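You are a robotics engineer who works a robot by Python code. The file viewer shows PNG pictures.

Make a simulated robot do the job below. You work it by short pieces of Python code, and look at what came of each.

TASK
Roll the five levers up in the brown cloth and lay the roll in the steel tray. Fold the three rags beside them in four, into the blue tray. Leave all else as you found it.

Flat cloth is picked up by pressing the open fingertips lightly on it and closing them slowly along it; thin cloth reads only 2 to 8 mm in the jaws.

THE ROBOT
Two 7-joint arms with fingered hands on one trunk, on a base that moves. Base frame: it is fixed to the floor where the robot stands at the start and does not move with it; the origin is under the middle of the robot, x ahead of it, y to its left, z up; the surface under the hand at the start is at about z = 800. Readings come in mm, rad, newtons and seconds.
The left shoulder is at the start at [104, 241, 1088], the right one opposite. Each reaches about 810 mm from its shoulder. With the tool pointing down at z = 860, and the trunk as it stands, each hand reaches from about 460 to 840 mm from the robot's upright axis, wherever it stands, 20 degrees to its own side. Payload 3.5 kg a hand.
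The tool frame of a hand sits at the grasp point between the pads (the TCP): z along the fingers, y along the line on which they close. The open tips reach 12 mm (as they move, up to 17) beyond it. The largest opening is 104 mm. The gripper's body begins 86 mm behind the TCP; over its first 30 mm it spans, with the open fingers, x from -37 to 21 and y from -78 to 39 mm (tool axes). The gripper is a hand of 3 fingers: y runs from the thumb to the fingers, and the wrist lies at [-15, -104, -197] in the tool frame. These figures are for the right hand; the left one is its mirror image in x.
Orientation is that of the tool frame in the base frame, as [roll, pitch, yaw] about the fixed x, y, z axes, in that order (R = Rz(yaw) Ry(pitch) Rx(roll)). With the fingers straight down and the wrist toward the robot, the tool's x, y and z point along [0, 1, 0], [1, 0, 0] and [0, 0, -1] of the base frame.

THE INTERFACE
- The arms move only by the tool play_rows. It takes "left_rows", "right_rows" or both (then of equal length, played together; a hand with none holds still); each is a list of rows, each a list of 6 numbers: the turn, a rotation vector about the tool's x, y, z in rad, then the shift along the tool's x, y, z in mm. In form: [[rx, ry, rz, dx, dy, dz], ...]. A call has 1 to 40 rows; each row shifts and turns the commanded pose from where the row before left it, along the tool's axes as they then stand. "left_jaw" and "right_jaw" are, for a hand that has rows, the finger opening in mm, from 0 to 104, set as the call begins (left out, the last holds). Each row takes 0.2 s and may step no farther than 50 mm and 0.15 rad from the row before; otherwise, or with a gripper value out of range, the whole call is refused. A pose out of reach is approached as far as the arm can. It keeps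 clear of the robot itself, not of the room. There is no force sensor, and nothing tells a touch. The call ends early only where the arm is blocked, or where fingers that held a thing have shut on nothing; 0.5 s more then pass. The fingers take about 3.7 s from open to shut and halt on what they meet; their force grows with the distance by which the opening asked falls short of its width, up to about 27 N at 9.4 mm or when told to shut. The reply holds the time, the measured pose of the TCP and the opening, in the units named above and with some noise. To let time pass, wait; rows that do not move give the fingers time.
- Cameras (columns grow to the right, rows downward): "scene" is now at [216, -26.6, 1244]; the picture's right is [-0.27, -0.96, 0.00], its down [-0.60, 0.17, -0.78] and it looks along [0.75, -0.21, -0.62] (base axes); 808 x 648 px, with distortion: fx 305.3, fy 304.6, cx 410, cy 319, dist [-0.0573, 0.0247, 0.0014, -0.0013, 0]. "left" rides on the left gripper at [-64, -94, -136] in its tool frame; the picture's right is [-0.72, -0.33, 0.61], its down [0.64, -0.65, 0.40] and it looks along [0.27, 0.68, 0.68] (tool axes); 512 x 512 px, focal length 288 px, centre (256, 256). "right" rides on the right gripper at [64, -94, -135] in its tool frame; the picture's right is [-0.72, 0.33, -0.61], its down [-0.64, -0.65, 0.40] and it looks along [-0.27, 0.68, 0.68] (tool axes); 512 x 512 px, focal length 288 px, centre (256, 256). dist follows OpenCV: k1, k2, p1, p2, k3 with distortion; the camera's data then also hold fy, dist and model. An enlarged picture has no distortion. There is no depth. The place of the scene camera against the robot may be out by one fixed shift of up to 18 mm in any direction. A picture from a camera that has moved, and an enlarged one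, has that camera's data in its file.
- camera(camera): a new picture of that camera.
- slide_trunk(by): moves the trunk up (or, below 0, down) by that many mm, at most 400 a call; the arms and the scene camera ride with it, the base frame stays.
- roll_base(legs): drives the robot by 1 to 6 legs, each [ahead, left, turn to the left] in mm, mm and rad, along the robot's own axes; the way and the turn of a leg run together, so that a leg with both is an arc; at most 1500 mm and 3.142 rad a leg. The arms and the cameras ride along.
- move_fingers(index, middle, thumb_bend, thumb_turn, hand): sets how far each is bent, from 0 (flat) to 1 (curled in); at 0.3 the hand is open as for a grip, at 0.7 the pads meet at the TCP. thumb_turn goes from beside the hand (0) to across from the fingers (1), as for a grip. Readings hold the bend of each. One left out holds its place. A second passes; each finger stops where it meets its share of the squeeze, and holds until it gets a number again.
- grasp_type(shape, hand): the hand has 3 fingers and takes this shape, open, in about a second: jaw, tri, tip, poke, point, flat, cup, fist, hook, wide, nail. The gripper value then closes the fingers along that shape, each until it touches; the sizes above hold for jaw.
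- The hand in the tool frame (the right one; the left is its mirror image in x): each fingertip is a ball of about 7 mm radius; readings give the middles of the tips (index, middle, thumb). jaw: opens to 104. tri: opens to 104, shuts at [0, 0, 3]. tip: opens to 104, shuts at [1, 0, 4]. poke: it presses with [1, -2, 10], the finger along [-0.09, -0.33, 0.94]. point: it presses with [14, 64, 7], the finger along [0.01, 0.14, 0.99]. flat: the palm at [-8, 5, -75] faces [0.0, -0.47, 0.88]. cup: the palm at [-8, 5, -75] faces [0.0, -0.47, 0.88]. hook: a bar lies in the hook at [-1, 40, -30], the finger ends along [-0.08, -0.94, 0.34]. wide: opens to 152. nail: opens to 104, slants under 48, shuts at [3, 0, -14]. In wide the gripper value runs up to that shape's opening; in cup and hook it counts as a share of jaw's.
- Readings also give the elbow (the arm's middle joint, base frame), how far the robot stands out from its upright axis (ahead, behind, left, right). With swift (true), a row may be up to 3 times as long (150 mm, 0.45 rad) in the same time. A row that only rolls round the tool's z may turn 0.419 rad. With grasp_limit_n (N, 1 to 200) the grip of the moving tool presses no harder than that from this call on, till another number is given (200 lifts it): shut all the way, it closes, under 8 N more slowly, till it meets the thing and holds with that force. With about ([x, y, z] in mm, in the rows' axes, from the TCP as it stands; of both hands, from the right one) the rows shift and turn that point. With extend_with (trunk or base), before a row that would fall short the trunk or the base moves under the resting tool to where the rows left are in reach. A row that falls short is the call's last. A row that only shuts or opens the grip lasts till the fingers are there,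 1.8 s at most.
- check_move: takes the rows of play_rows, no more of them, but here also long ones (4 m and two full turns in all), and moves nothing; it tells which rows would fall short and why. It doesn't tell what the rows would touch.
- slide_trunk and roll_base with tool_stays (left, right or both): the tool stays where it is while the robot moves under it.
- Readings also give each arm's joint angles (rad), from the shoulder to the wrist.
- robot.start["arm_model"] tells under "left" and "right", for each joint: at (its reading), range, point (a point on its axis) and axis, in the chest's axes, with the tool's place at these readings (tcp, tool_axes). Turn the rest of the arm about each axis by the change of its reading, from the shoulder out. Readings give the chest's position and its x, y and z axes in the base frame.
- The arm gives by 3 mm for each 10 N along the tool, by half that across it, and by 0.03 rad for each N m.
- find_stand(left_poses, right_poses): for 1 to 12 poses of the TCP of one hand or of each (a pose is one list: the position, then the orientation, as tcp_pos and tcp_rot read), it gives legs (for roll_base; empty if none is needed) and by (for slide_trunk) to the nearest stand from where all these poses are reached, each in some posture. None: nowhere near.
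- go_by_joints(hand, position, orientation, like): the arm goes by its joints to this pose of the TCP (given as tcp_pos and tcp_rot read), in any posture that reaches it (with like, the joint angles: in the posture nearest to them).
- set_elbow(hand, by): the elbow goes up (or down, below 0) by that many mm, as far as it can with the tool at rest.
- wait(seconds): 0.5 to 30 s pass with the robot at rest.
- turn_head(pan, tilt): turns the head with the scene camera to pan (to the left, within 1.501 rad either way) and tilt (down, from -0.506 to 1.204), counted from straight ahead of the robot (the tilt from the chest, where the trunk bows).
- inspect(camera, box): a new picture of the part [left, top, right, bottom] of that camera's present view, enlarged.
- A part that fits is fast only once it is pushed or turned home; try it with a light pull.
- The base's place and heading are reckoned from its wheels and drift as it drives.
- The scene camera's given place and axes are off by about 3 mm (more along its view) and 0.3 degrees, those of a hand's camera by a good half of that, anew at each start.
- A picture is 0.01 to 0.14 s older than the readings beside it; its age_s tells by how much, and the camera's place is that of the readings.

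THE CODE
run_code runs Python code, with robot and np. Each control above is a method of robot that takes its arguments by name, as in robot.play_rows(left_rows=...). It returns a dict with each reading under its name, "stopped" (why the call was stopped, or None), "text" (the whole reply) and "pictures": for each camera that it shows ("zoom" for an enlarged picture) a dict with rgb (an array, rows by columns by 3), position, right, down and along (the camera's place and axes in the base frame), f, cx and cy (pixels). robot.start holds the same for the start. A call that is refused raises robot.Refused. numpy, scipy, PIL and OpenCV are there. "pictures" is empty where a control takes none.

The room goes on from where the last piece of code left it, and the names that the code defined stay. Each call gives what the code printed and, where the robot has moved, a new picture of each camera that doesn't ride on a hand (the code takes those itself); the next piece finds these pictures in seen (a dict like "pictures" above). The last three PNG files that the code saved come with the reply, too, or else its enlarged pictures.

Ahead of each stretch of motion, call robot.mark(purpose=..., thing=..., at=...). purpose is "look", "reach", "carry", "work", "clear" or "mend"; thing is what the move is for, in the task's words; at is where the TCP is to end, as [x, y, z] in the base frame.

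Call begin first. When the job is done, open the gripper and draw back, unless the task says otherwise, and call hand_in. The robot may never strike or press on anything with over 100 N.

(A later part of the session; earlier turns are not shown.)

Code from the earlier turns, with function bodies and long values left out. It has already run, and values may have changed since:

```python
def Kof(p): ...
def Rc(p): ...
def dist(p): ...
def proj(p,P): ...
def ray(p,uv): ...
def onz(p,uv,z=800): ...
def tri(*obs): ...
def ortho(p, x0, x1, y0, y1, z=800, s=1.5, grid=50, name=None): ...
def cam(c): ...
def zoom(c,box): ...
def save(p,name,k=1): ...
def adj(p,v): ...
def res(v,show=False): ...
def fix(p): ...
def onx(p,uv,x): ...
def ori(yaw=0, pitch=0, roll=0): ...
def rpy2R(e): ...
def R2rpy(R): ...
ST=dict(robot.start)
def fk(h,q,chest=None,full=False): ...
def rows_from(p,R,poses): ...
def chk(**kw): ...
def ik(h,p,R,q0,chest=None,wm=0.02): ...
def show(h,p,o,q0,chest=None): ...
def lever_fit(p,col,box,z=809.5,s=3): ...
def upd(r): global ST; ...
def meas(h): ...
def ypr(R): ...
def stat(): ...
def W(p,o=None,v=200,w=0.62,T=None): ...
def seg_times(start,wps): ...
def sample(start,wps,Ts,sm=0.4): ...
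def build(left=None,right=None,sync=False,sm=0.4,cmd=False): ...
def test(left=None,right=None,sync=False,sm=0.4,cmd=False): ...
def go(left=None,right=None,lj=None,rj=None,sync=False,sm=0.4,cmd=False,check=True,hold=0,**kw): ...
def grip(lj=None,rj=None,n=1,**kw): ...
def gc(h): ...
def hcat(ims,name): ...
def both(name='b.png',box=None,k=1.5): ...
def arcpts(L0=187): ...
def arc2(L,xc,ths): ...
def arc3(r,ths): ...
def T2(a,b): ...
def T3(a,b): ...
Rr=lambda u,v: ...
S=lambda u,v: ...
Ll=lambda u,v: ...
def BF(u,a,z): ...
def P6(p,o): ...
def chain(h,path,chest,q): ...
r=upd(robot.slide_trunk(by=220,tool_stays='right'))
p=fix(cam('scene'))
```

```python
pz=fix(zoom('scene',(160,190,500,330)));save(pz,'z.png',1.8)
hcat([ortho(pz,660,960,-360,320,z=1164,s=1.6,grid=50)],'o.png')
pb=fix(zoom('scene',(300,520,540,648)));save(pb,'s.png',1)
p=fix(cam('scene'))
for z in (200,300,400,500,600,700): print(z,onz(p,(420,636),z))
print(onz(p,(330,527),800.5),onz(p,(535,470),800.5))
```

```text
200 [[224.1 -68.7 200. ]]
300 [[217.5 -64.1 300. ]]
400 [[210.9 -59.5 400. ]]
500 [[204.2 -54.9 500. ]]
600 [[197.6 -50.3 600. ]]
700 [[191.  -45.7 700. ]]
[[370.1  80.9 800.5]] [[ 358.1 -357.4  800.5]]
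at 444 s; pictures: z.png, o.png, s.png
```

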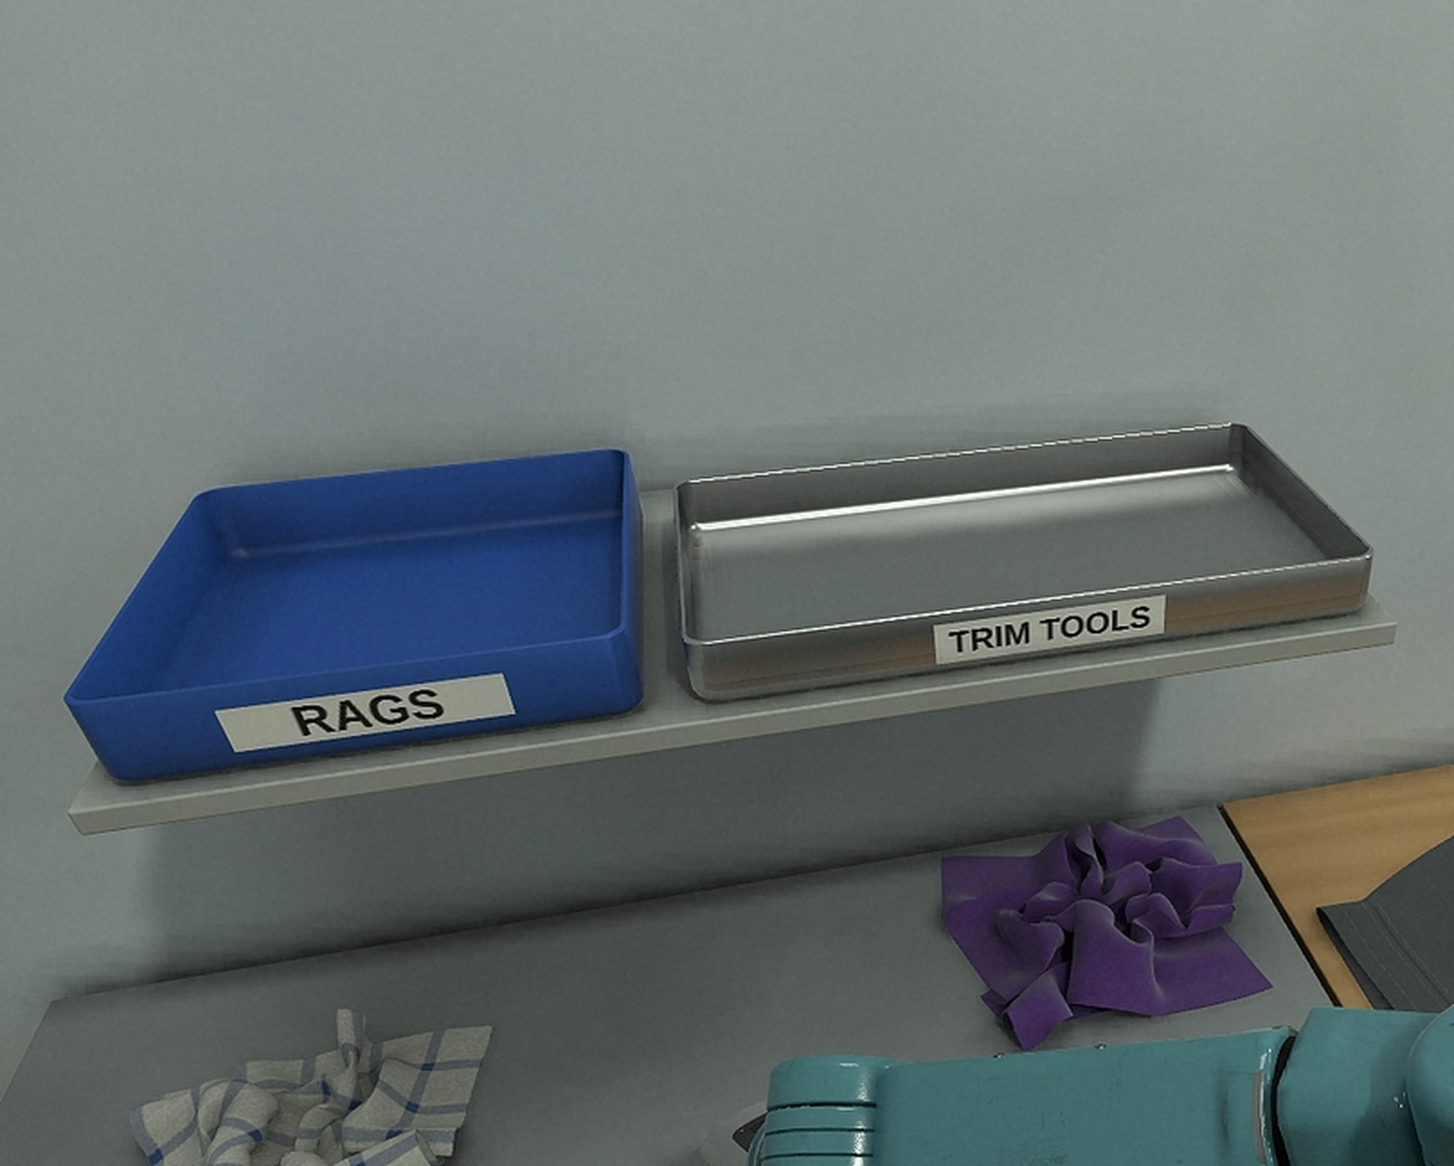

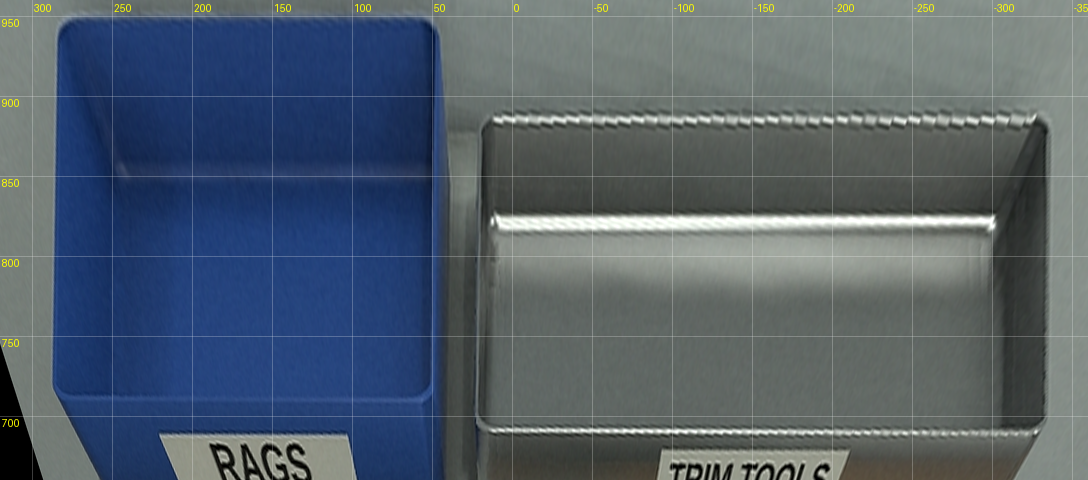

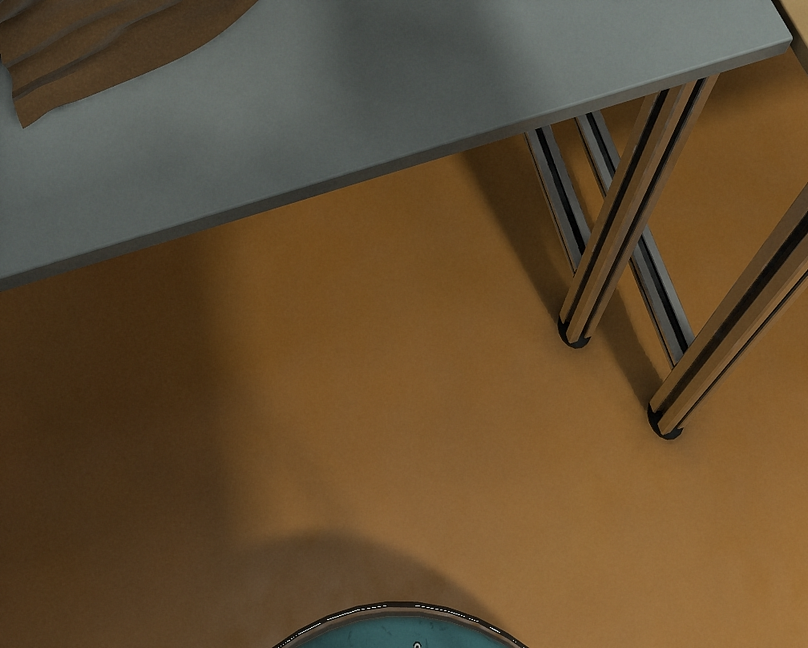

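```python
cp=np.array(ST['chest position'])+[150,0,0];cR=np.array(ST['chest axes']).T
path=[((560,32,860),(17,0)),((560,0,1000),(10,0)),((565,-70,1150),(0,0)),((580,-130,1300),(-8,0)),((700,-155,1310),(-8,0)),((825,-155,1290),(-8,5)),((815,-155,1235),(-8,0)),((770,-155,1165),(-8,-15)),((780,-155,1160),(-8,-25))]
o,e,q=chain('right',path,(cp,cR),np.array(ST['right_joint angles']));print(o,e)
robot.mark(purpose='carry',thing='roll of levers',at=[559.6,32.5,860])
r=upd(robot.roll_base(legs=[[160,0,0]],tool_stays='right'));print(r['stopped'],r['text'][:300])
stat();print(gc('right'),ST['stands out'])
both('b.png')
```

```text
['0/0.00 m0.62(j2)', '0/0.00 m0.49(j6)', '0/0.00 m0.31(j4)', '0/0.00 m0.47(j6)', '0/0.00 m0.54(j6)', '0/0.00 m0.68(j6)', '0/0.00 m0.68(j6)', '0/0.00 m0.62(j6)', '0/0.01 m0.24(j4)'] [ 491. -214. 1347.]
None time_s: 448.3
left_tcp_pos: [605.7, 299.6, 1110.3]
left_tcp_rot: [3.138, 0.0, 1.484]
left_width: 33.2
left_shape: jaw
left_bend: [0.58, 0.57, 0.57, 1.0]
left_fingertips: [[-7.0, 23.1, 3.8], [11.1, 23.2, 3.7], [0.2, -23.8, 3.1]]
left_joint angles: [1.147, 1.278, -1.037, 2.215, 1.025, -1.26, 0.853]
le
left [ 605.7  299.6 1110.3] [-5.   0.2 -0. ] w 33.2 tips [[-7.0, 23.1, 3.8], [11.1, 23.2, 3.7], [0.2, -23.8, 3.1]] q [1.147, 1.278, -1.037, 2.215, 1.025, -1.26, 0.853] elb [307.0, 522.0, 1272.0]
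right [560.6  32.1 860.6] [17.1 -0.7  0.1] w 9.5 tips [[5.5, 5.1, 4.9], [-10.9, 3.2, 5.7], [0.0, -27.3, 3.1]] q [1.087, 0.213, -1.826, 1.677, 0.319, -1.204, 1.534] elb [456.0, -278.0, 1149.0]
t 448.3 base [159.1, -1.9, 0.002] chest [182.4, -0.3, 1311.4] [0.9983, 0.0, -0.0588] trunk [-406.0, 349.0]
(np.float64(-11.575), np.float64(17.450000000000003)) [510.0, 240.0, 590.0, 340.0]
at 449 s; pictures: scene, b.png
```

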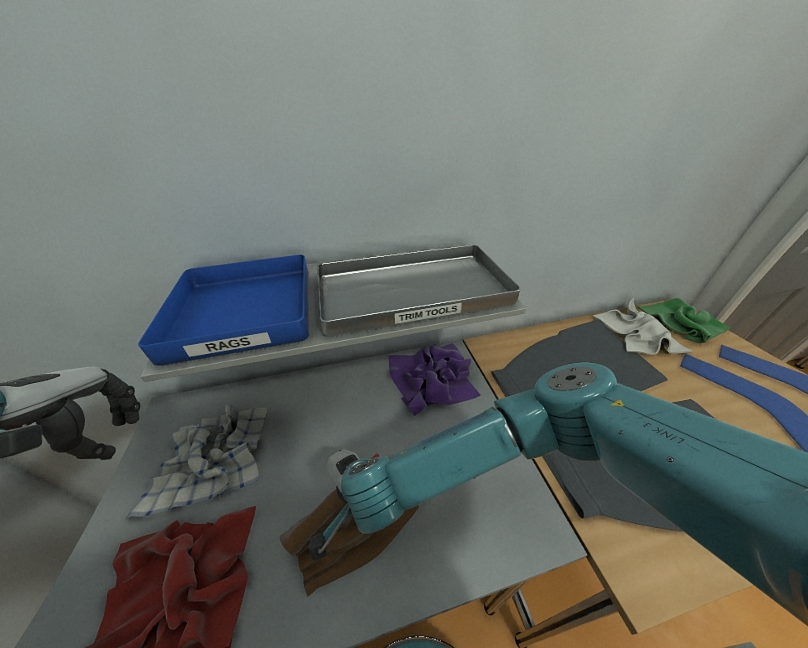

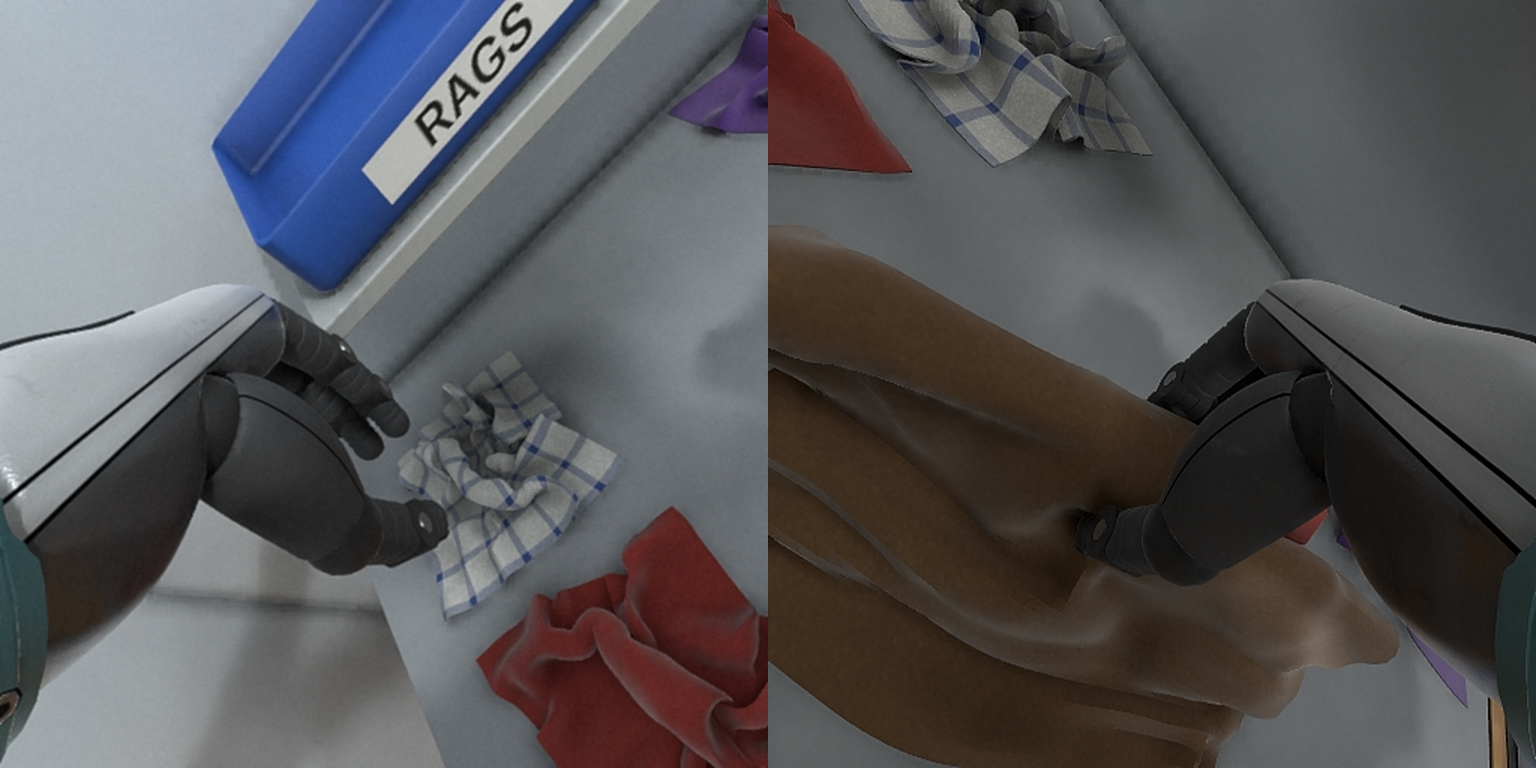

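```python
robot.mark(purpose='carry',thing='roll of levers',at=[812,-155,1292])
R_=[W((562,20,930),(14,0),v=110),W((570,-70,1150),(0,0),v=190),W((600,-135,1300),(-8,0),v=190),W((720,-155,1308),(-8,0),v=170),W((812,-155,1292),(-8,0),v=110)]
go(right=R_,sm=0.6)
print(gc('right'))
both('b.png')
p=fix(zoom('scene',(280,120,580,360)));save(p,'z.png',1.6)
```

```text
right at [ 812.  -155.8 1291.6] [-7.9  0.  -0.3] err [ 0.  -0.8 -0.4] w 9.5 tips [[5.5, 5.1, 4.9], [-10.9, 3.2, 5.7], [0.0, -27.3, 3.1]]
["right joints allow a turn about the tool's z of: [0.698, -0.873]"]
(np.float64(-11.575), np.float64(17.450000000000003))
at 457 s; pictures: scene, b.png, z.png
```

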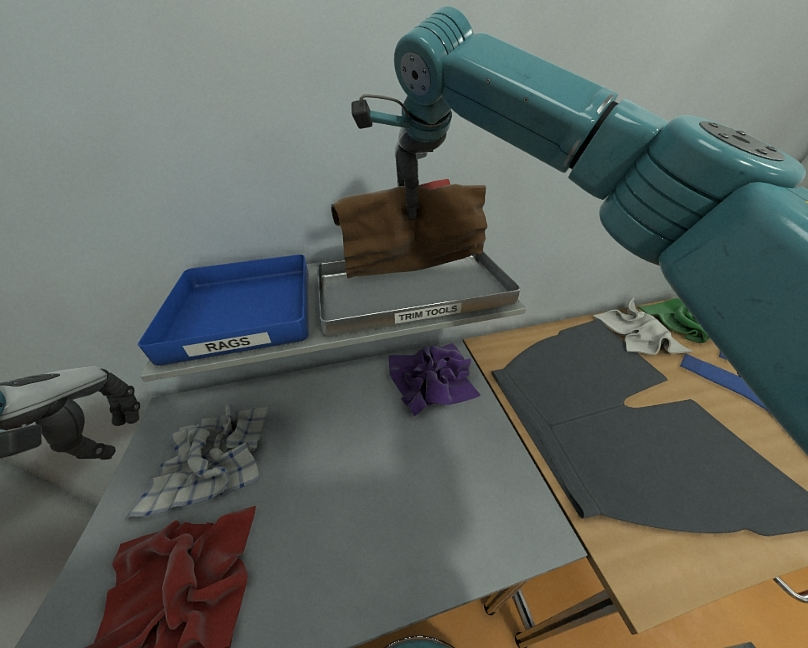

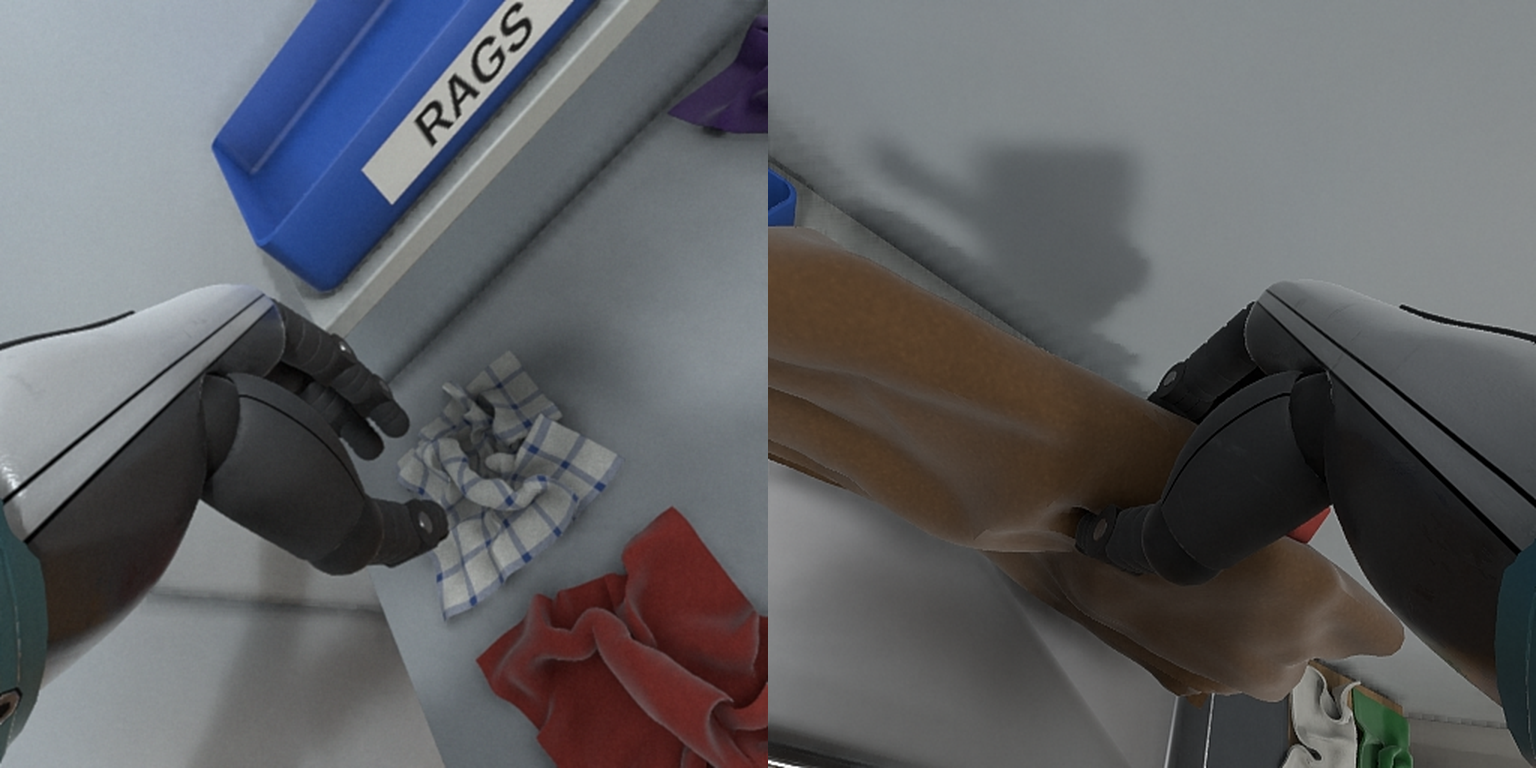

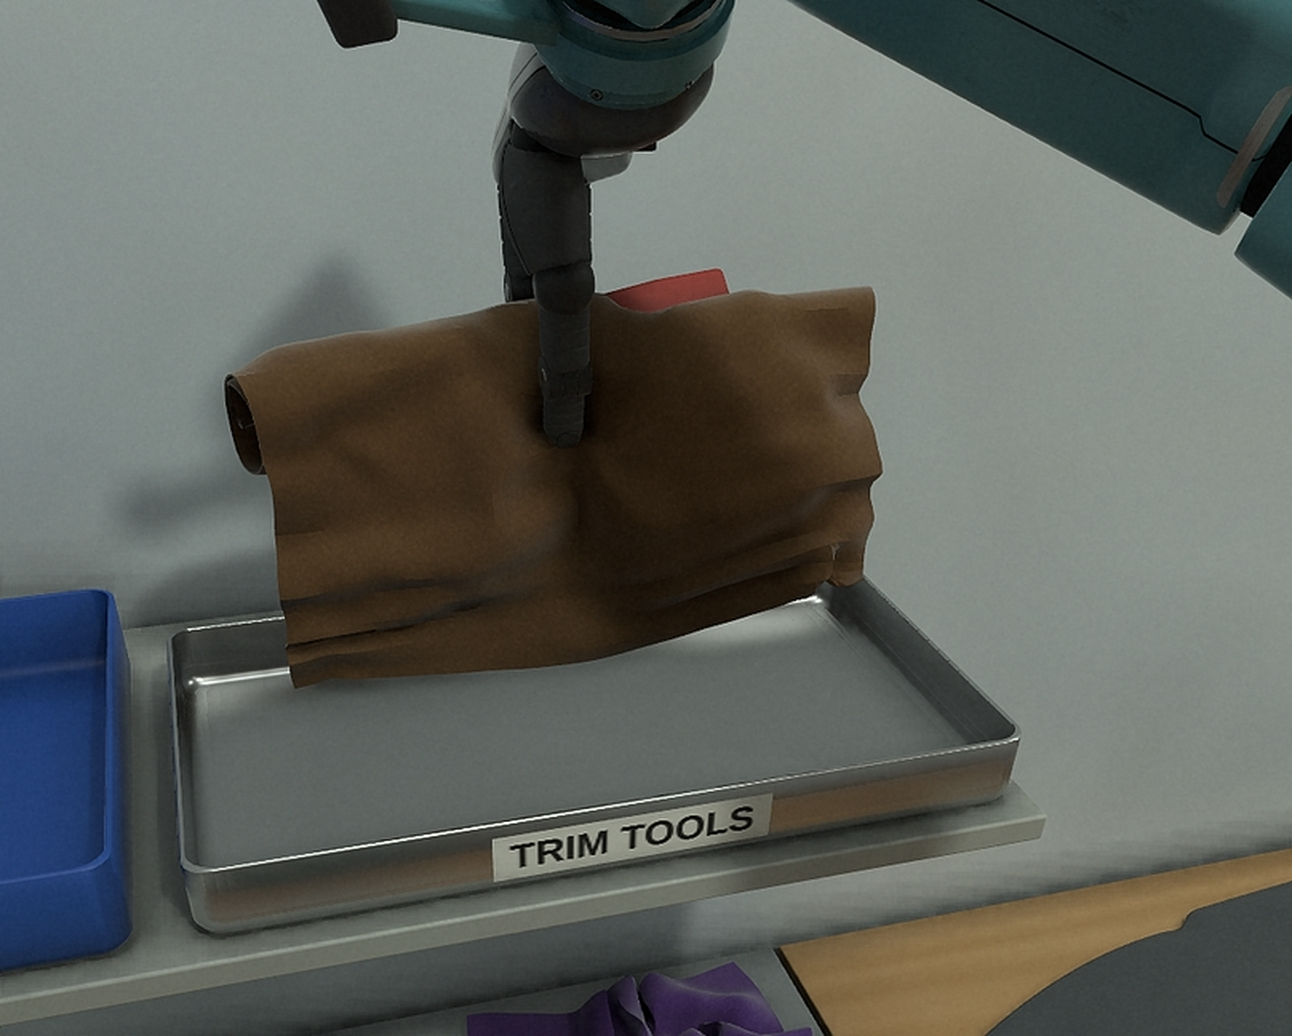

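```python
S=lambda u,v:(u/1.6,v/1.6)
for n,uv,x in (('tailL',(296,687),790),('tailM',(590,660),785),('tailR',(860,583),795),('topL',(232,376),805),('botL',(255,473),805),('topR',(873,288),805),('topM',(510,303),805),('redtip',(722,270),845),('redin',(607,294),830),('thumb',(563,430),785)):
    print(n,onx(p,S(*uv),x))
prz=zoom('right',(300,290,440,430));save(prz,'r.png',1.6)
pr=cam('right')
print('right end',tri((p,S(873,289)),(pr,((1402-768)/1.5,630/1.5))))
print('tailR',tri((p,S(860,583)),(pr,((1200-768)/1.5,706/1.5))))
for x in (830,840,850,860): print(x,onx(pr,((1308-768)/1.5,541/1.5),x),onx(p,S(722,270),x))
save(fix(zoom('scene',(390,160,500,240))),'z.png',1.3)
```

```text
tailL [[ 790.   -32.7 1181.3]]
tailM [[ 785.  -163.6 1177.2]]
tailR [[ 795.  -300.  1192.3]]
topL [[ 805.   -26.4 1308.7]]
botL [[ 805.   -29.5 1270.8]]
topR [[ 805.  -289.4 1322. ]]
topM [[ 805.  -134.6 1327.1]]
redtip [[ 845.  -238.2 1322.8]]
redin [[ 830.  -181.9 1320.8]]
thumb [[ 785.  -150.4 1283.2]]
right end (array([ 792.9, -282.9, 1325.5]), array([0.4, 0.4]))
tailR (array([ 756.5, -277.9, 1214.1]), array([0.6, 0.6]))
830 [[ 830.  -265.7 1292.7]] [[ 830.  -232.  1326.8]]
840 [[ 840.  -284.  1279.5]] [[ 840.  -236.2 1324.1]]
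850 [[ 850.  -302.3 1266.2]] [[ 850.  -240.3 1321.5]]
860 [[ 860.  -320.5 1253. ]] [[ 860.  -244.5 1318.9]]
at 461 s; pictures: r.png, z.png
```

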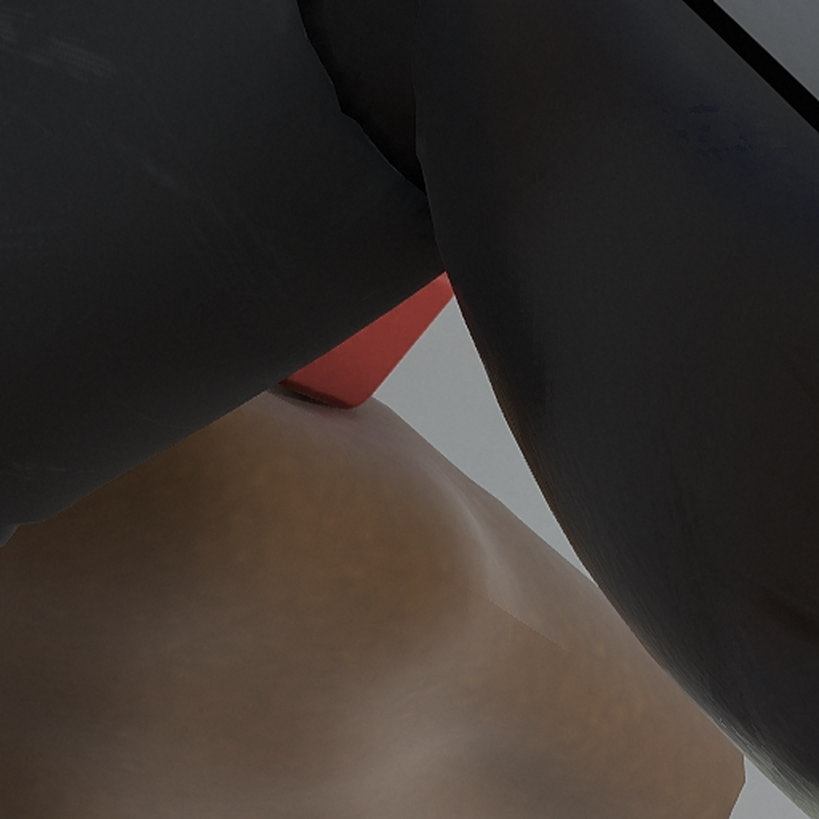

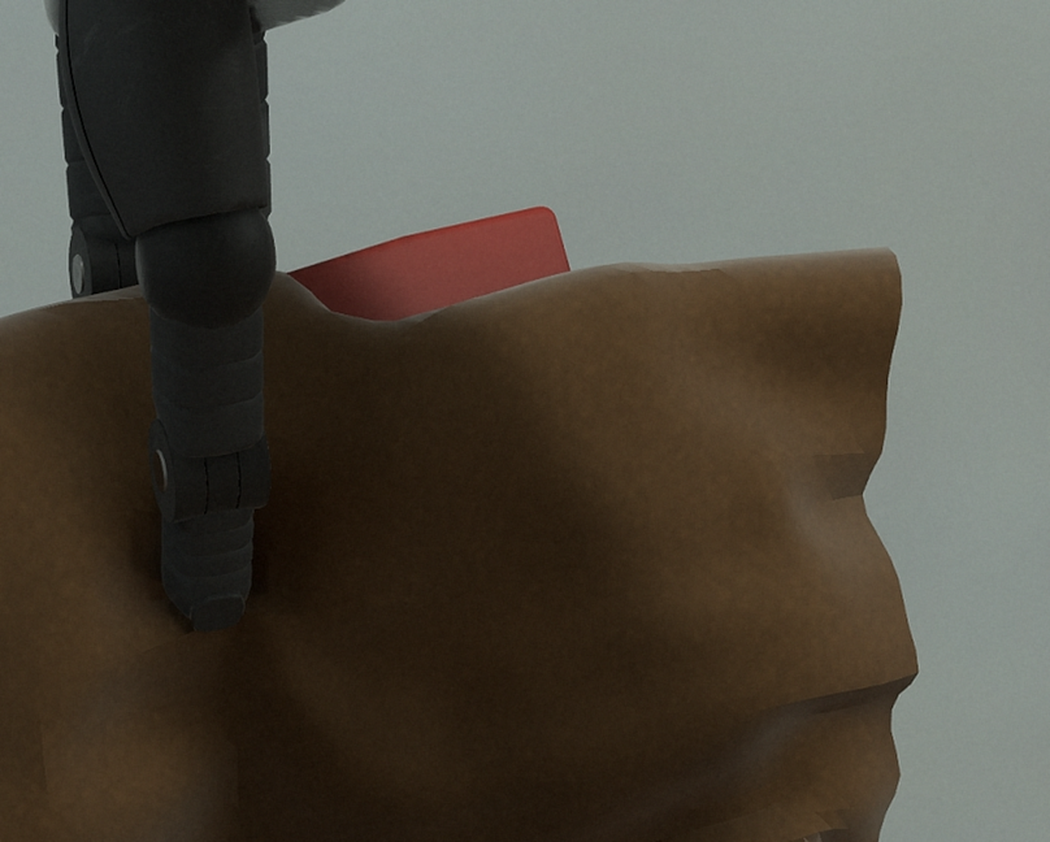

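```python
robot.mark(purpose='carry',thing='roll of levers',at=[757,-157,1166])
R_=[W((848,-157,1258),(-7,8),v=90),W((815,-157,1224),(-7,2),v=75),W((778,-157,1192),(-7,-10),v=70),W((757,-157,1168),(-7,-24),v=50,w=0.4)]
print(test(right=R_,cmd=True))
go(right=R_,cmd=True)
print(gc('right'))
both('b.png')
p=fix(zoom('scene',(300,190,550,360)));save(p,'z.png',1.6)
```

```text
every row is in reach
right at [ 756.6 -157.  1168. ] [ -7.1 -24.2  -0.1] err [-0.4  0.   0. ] w 7.7 tips [[7.4, 2.3, 3.8], [-11.5, 2.2, 4.1], [-1.2, -27.6, 3.4]]
["right joints allow a turn about the tool's z of: [0.698, -0.873]"]
(np.float64(-12.675), np.float64(15.850000000000001))
at 467 s; pictures: scene, b.png, z.png
```

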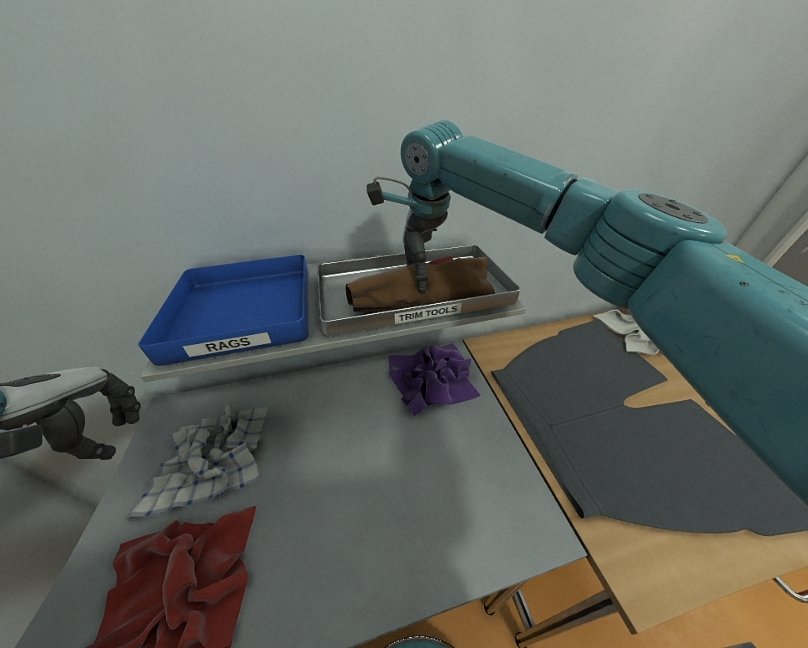

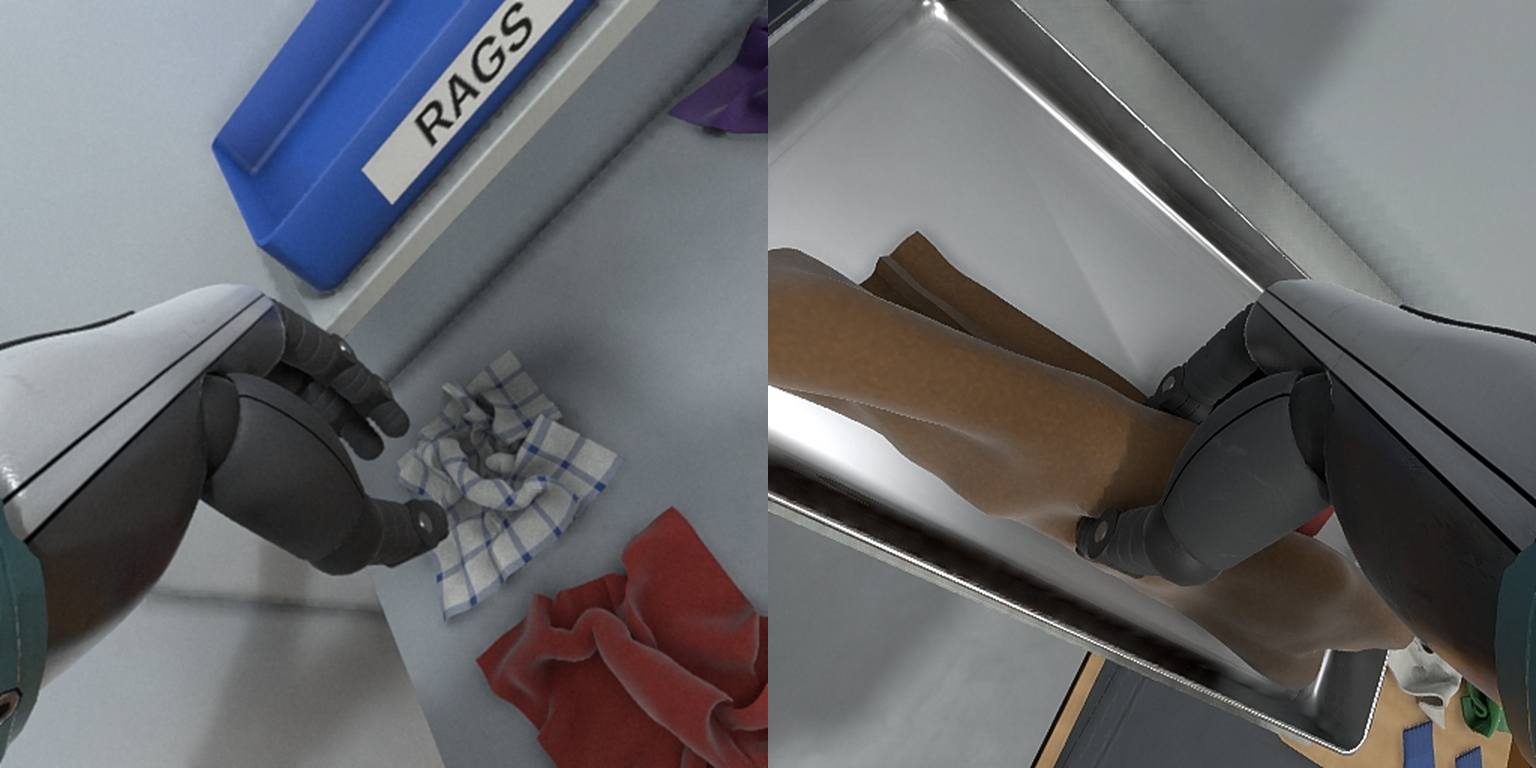

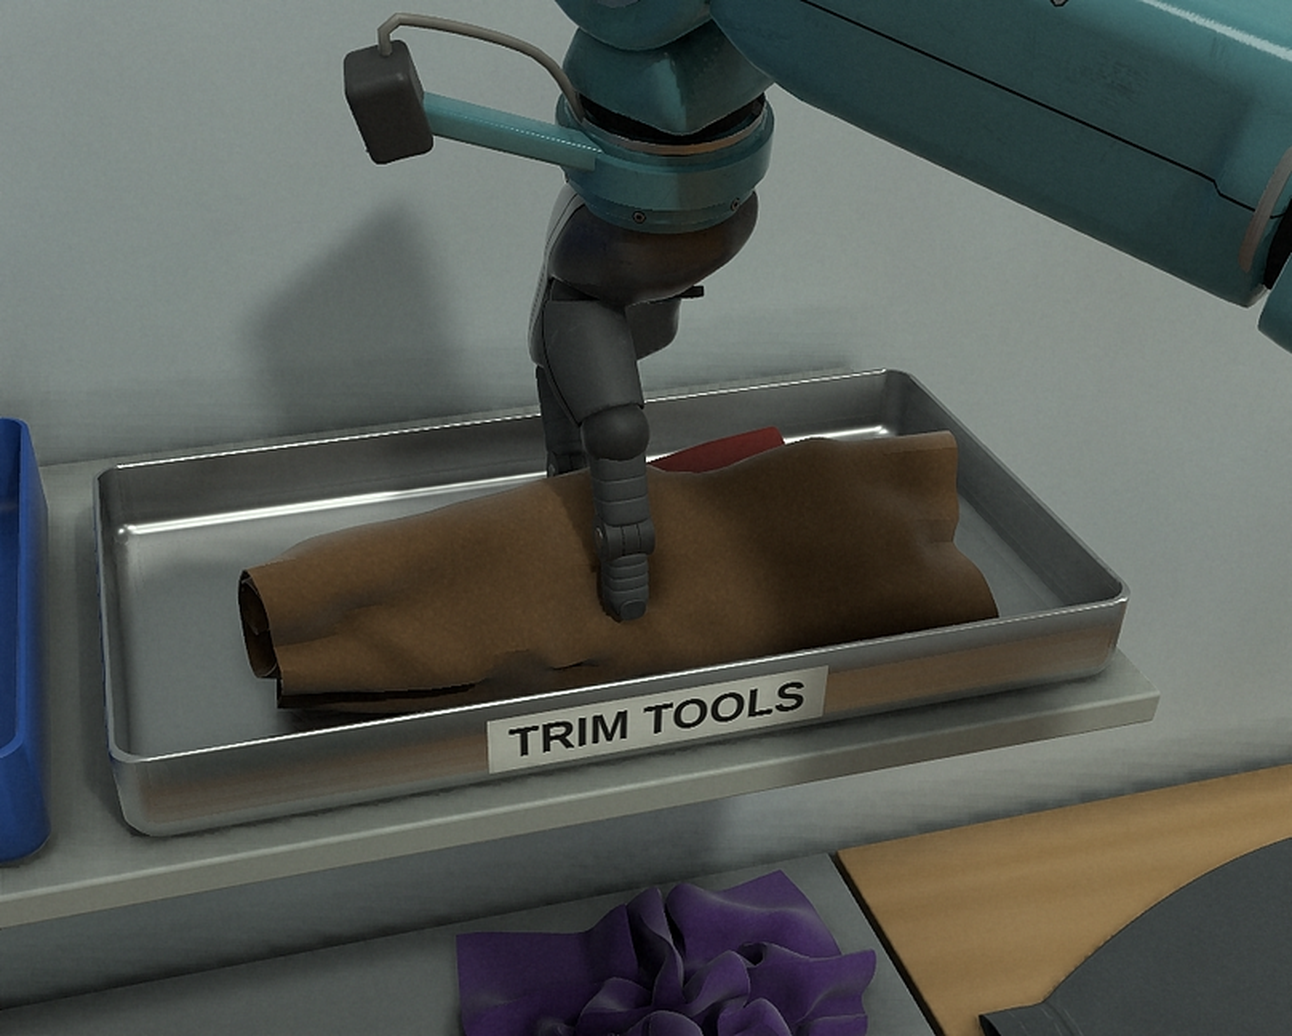

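```python
pr=cam('right')
ortho(pr,670,900,-345,35,z=1132,s=2.6,grid=20,name='o.png')
S=lambda u,v:(u/1.6,v/1.6)
print('far-left floor corner',tri((p,S(124,532)),(pr,((936-768)/1.5,10/1.5))))
print('near-right rim corner',tri((p,S(1127,596)),(pr,((1357-768)/1.5,750/1.5))))
print('tail corner',onz(pr,((918-768)/1.5,232/1.5),1133))
```

```text
far-left floor corner (array([ 889. ,   13.6, 1134.3]), array([0.6, 0.6]))
near-right rim corner (array([ 696.4, -332.8, 1163.3]), array([1., 1.]))
tail corner [[ 799.9  -36.  1133. ]]
at 469 s; pictures: o.png
```

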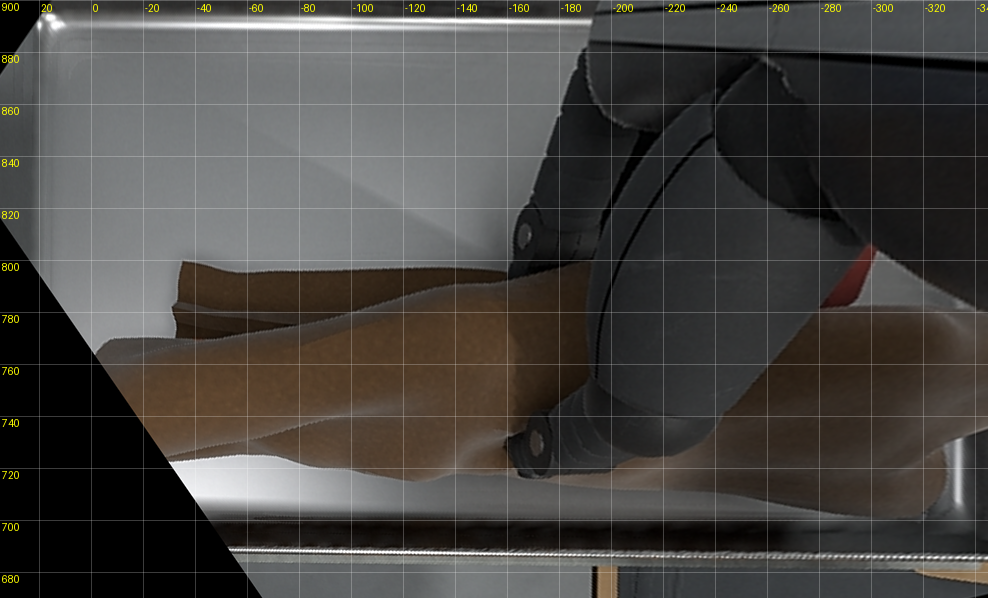

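```python
robot.mark(purpose='carry',thing='roll of levers',at=[757,-157,1157])
go(right=[W((757,-157,1157),(-7,-17),T=0.9)],cmd=True)
robot.mark(purpose='clear',thing='roll of levers',at=[790,-200,1235])
go(right=[W((754,-157,1158),(-7,-15),T=1.8)],rj=72,cmd=True,hold=2)
go(right=[W((760,-157,1205),(-5,-8),v=70),W((790,-235,1235),(0,0),v=110)],cmd=True)
both('b.png')
p=fix(zoom('scene',(300,190,550,360)));save(p,'z.png',1.6)
pr=cam('right')
ortho(pr,670,900,-345,35,z=1145,s=2.6,grid=20,name='o.png')
```

```text
right at [ 757.  -156.8 1160.5] [ -7.2 -17.    0. ] err [0.  0.2 3.5] w 7.7 tips [[7.4, 2.3, 3.8], [-10.8, 1.7, 4.4], [0.2, -28.2, 4.2]]
["right joints allow a turn about the tool's z of: [0.873, -1.222]"]
right at [ 753.8 -156.5 1158. ] [ -7.1 -15.    0.2] err [-0.2  0.5  0. ] w 71.9 tips [[6.1, 43.1, 3.9], [-11.0, 43.5, 4.6], [0.2, -44.7, 2.6]]
["right joints allow a turn about the tool's z of: [1.047, -1.222]"]
right at [ 789.9 -235.4 1235.4] [-0.1 -0.  -0.1] err [-0.1 -0.4  0.4] w 71.9 tips [[6.1, 43.1, 3.9], [-11.0, 43.5, 4.6], [0.2, -44.7, 2.6]]
["right joints allow a turn about the tool's z of: [1.396, -1.047]"]
at 477 s; pictures: scene, b.png, z.png, o.png
```

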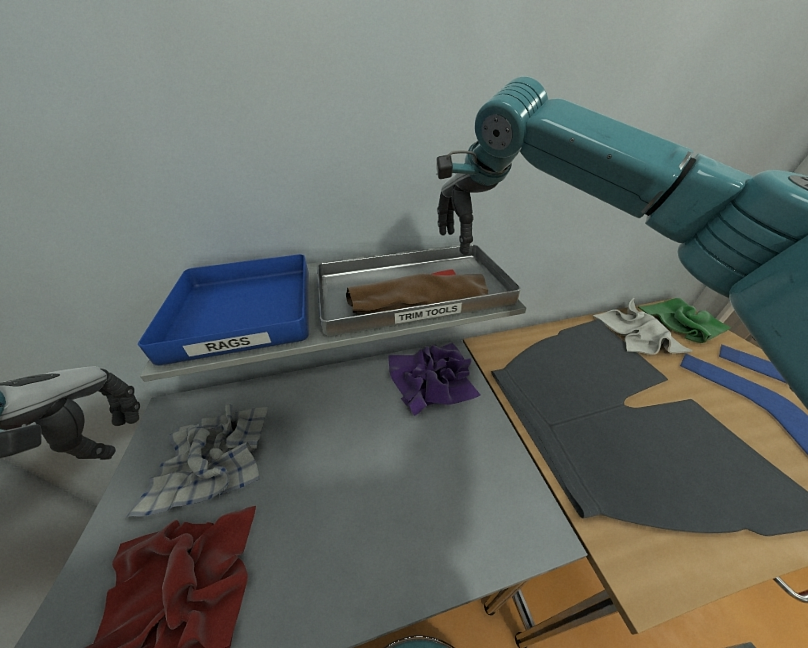

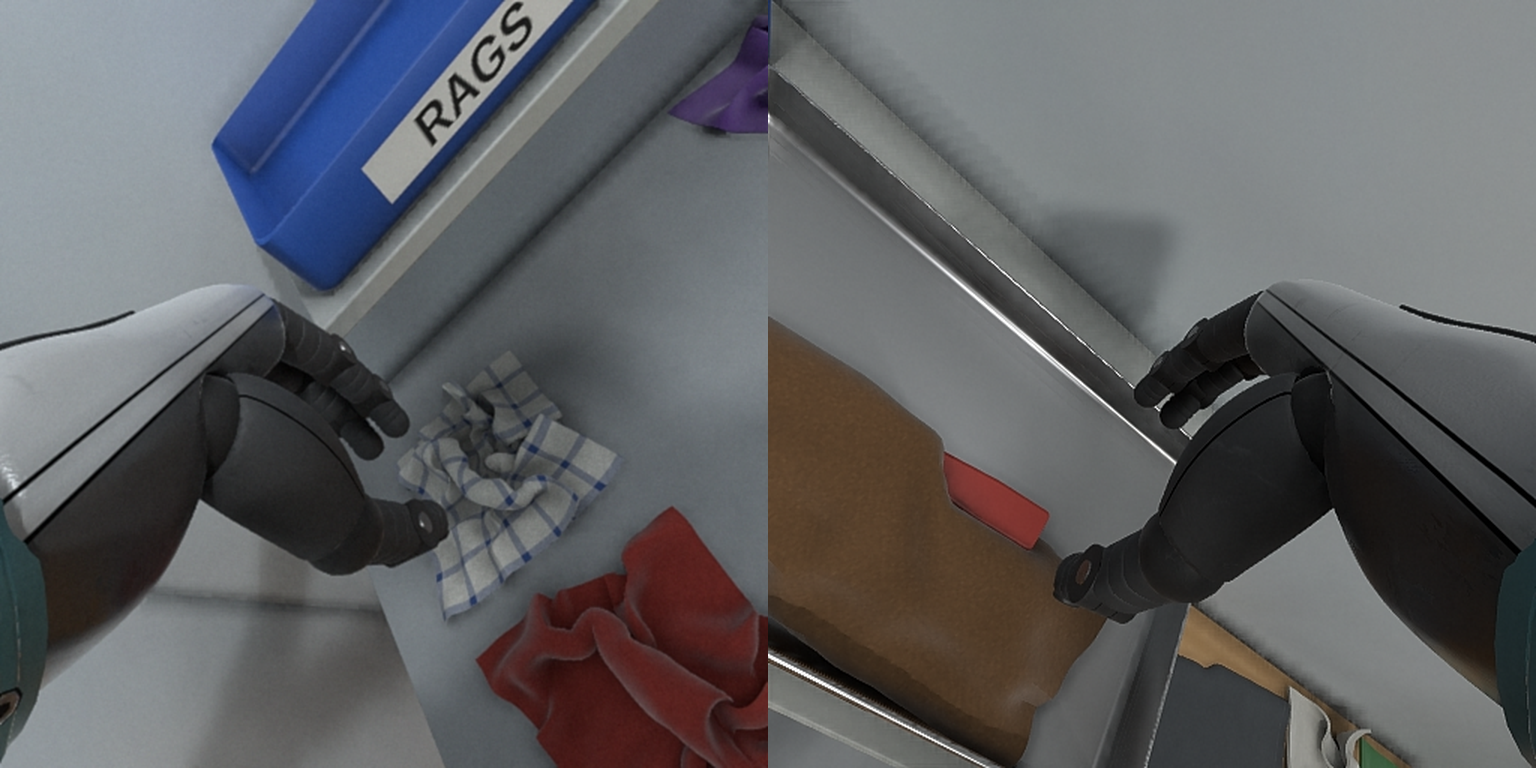

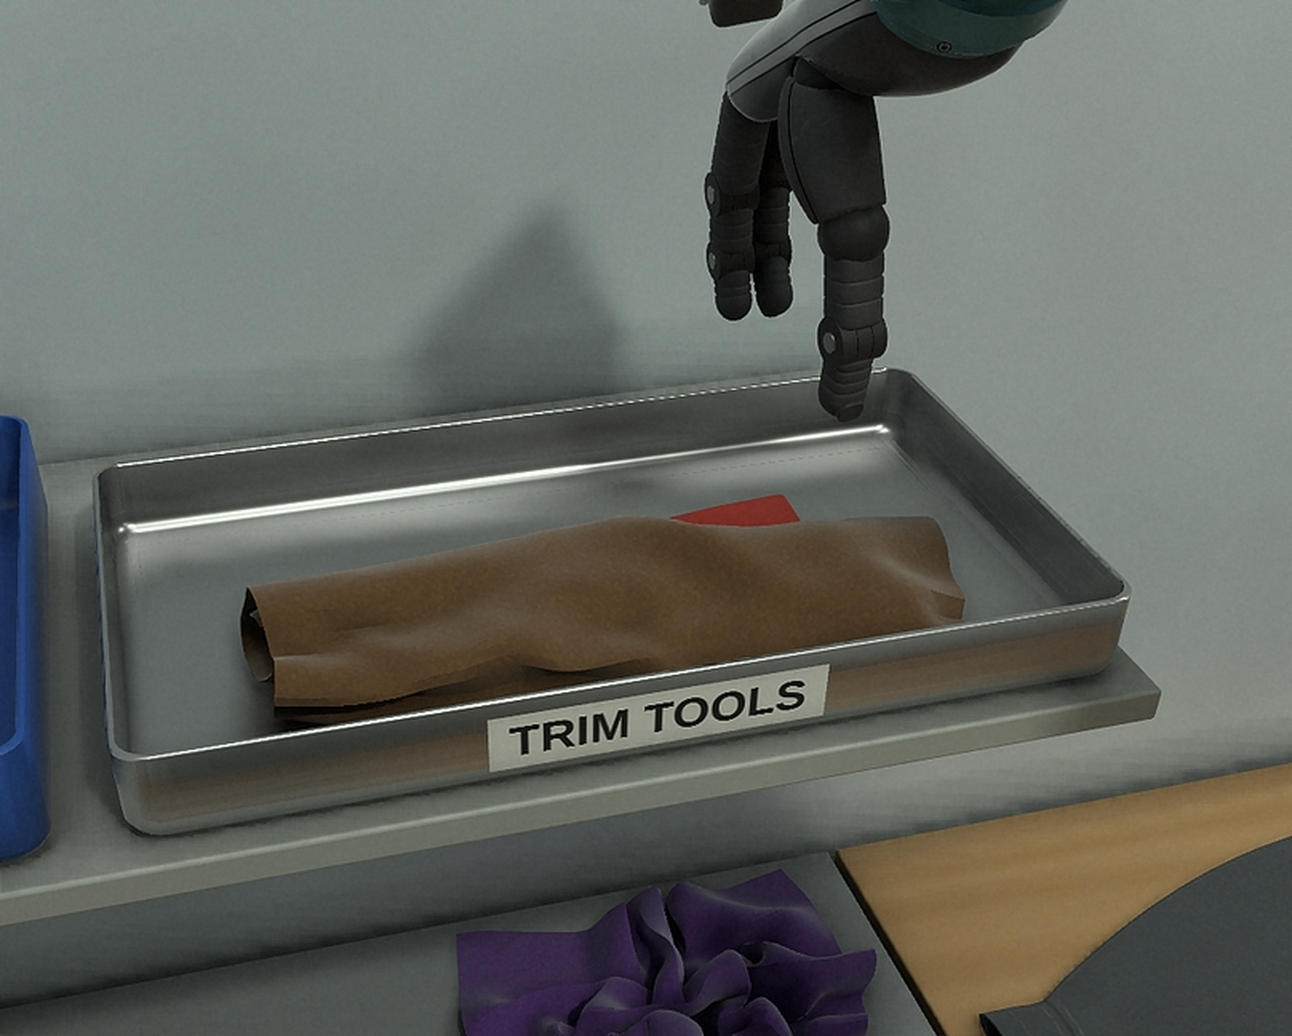

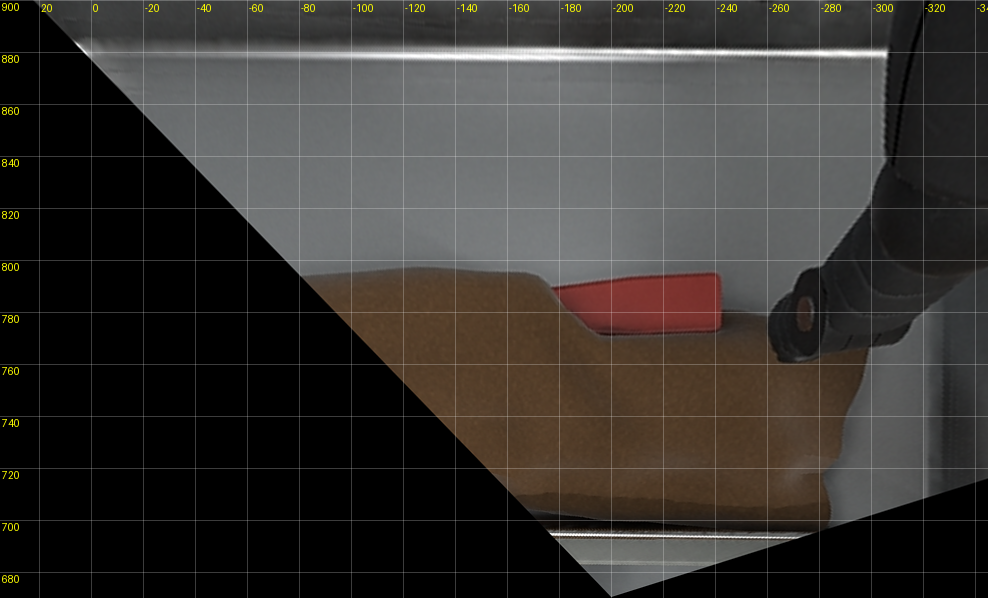

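```python
prz=zoom('right',(60,250,260,450));ps=fix(zoom('scene',(400,250,510,320)));ps2=fix(zoom('scene',(335,265,415,325)))
save(prz,'r.png',1.8);save(ps,'s.png',1.3);save(ps2,'s2.png',1.1)
```

```text
at 477 s; pictures: r.png, s.png, s2.png
```

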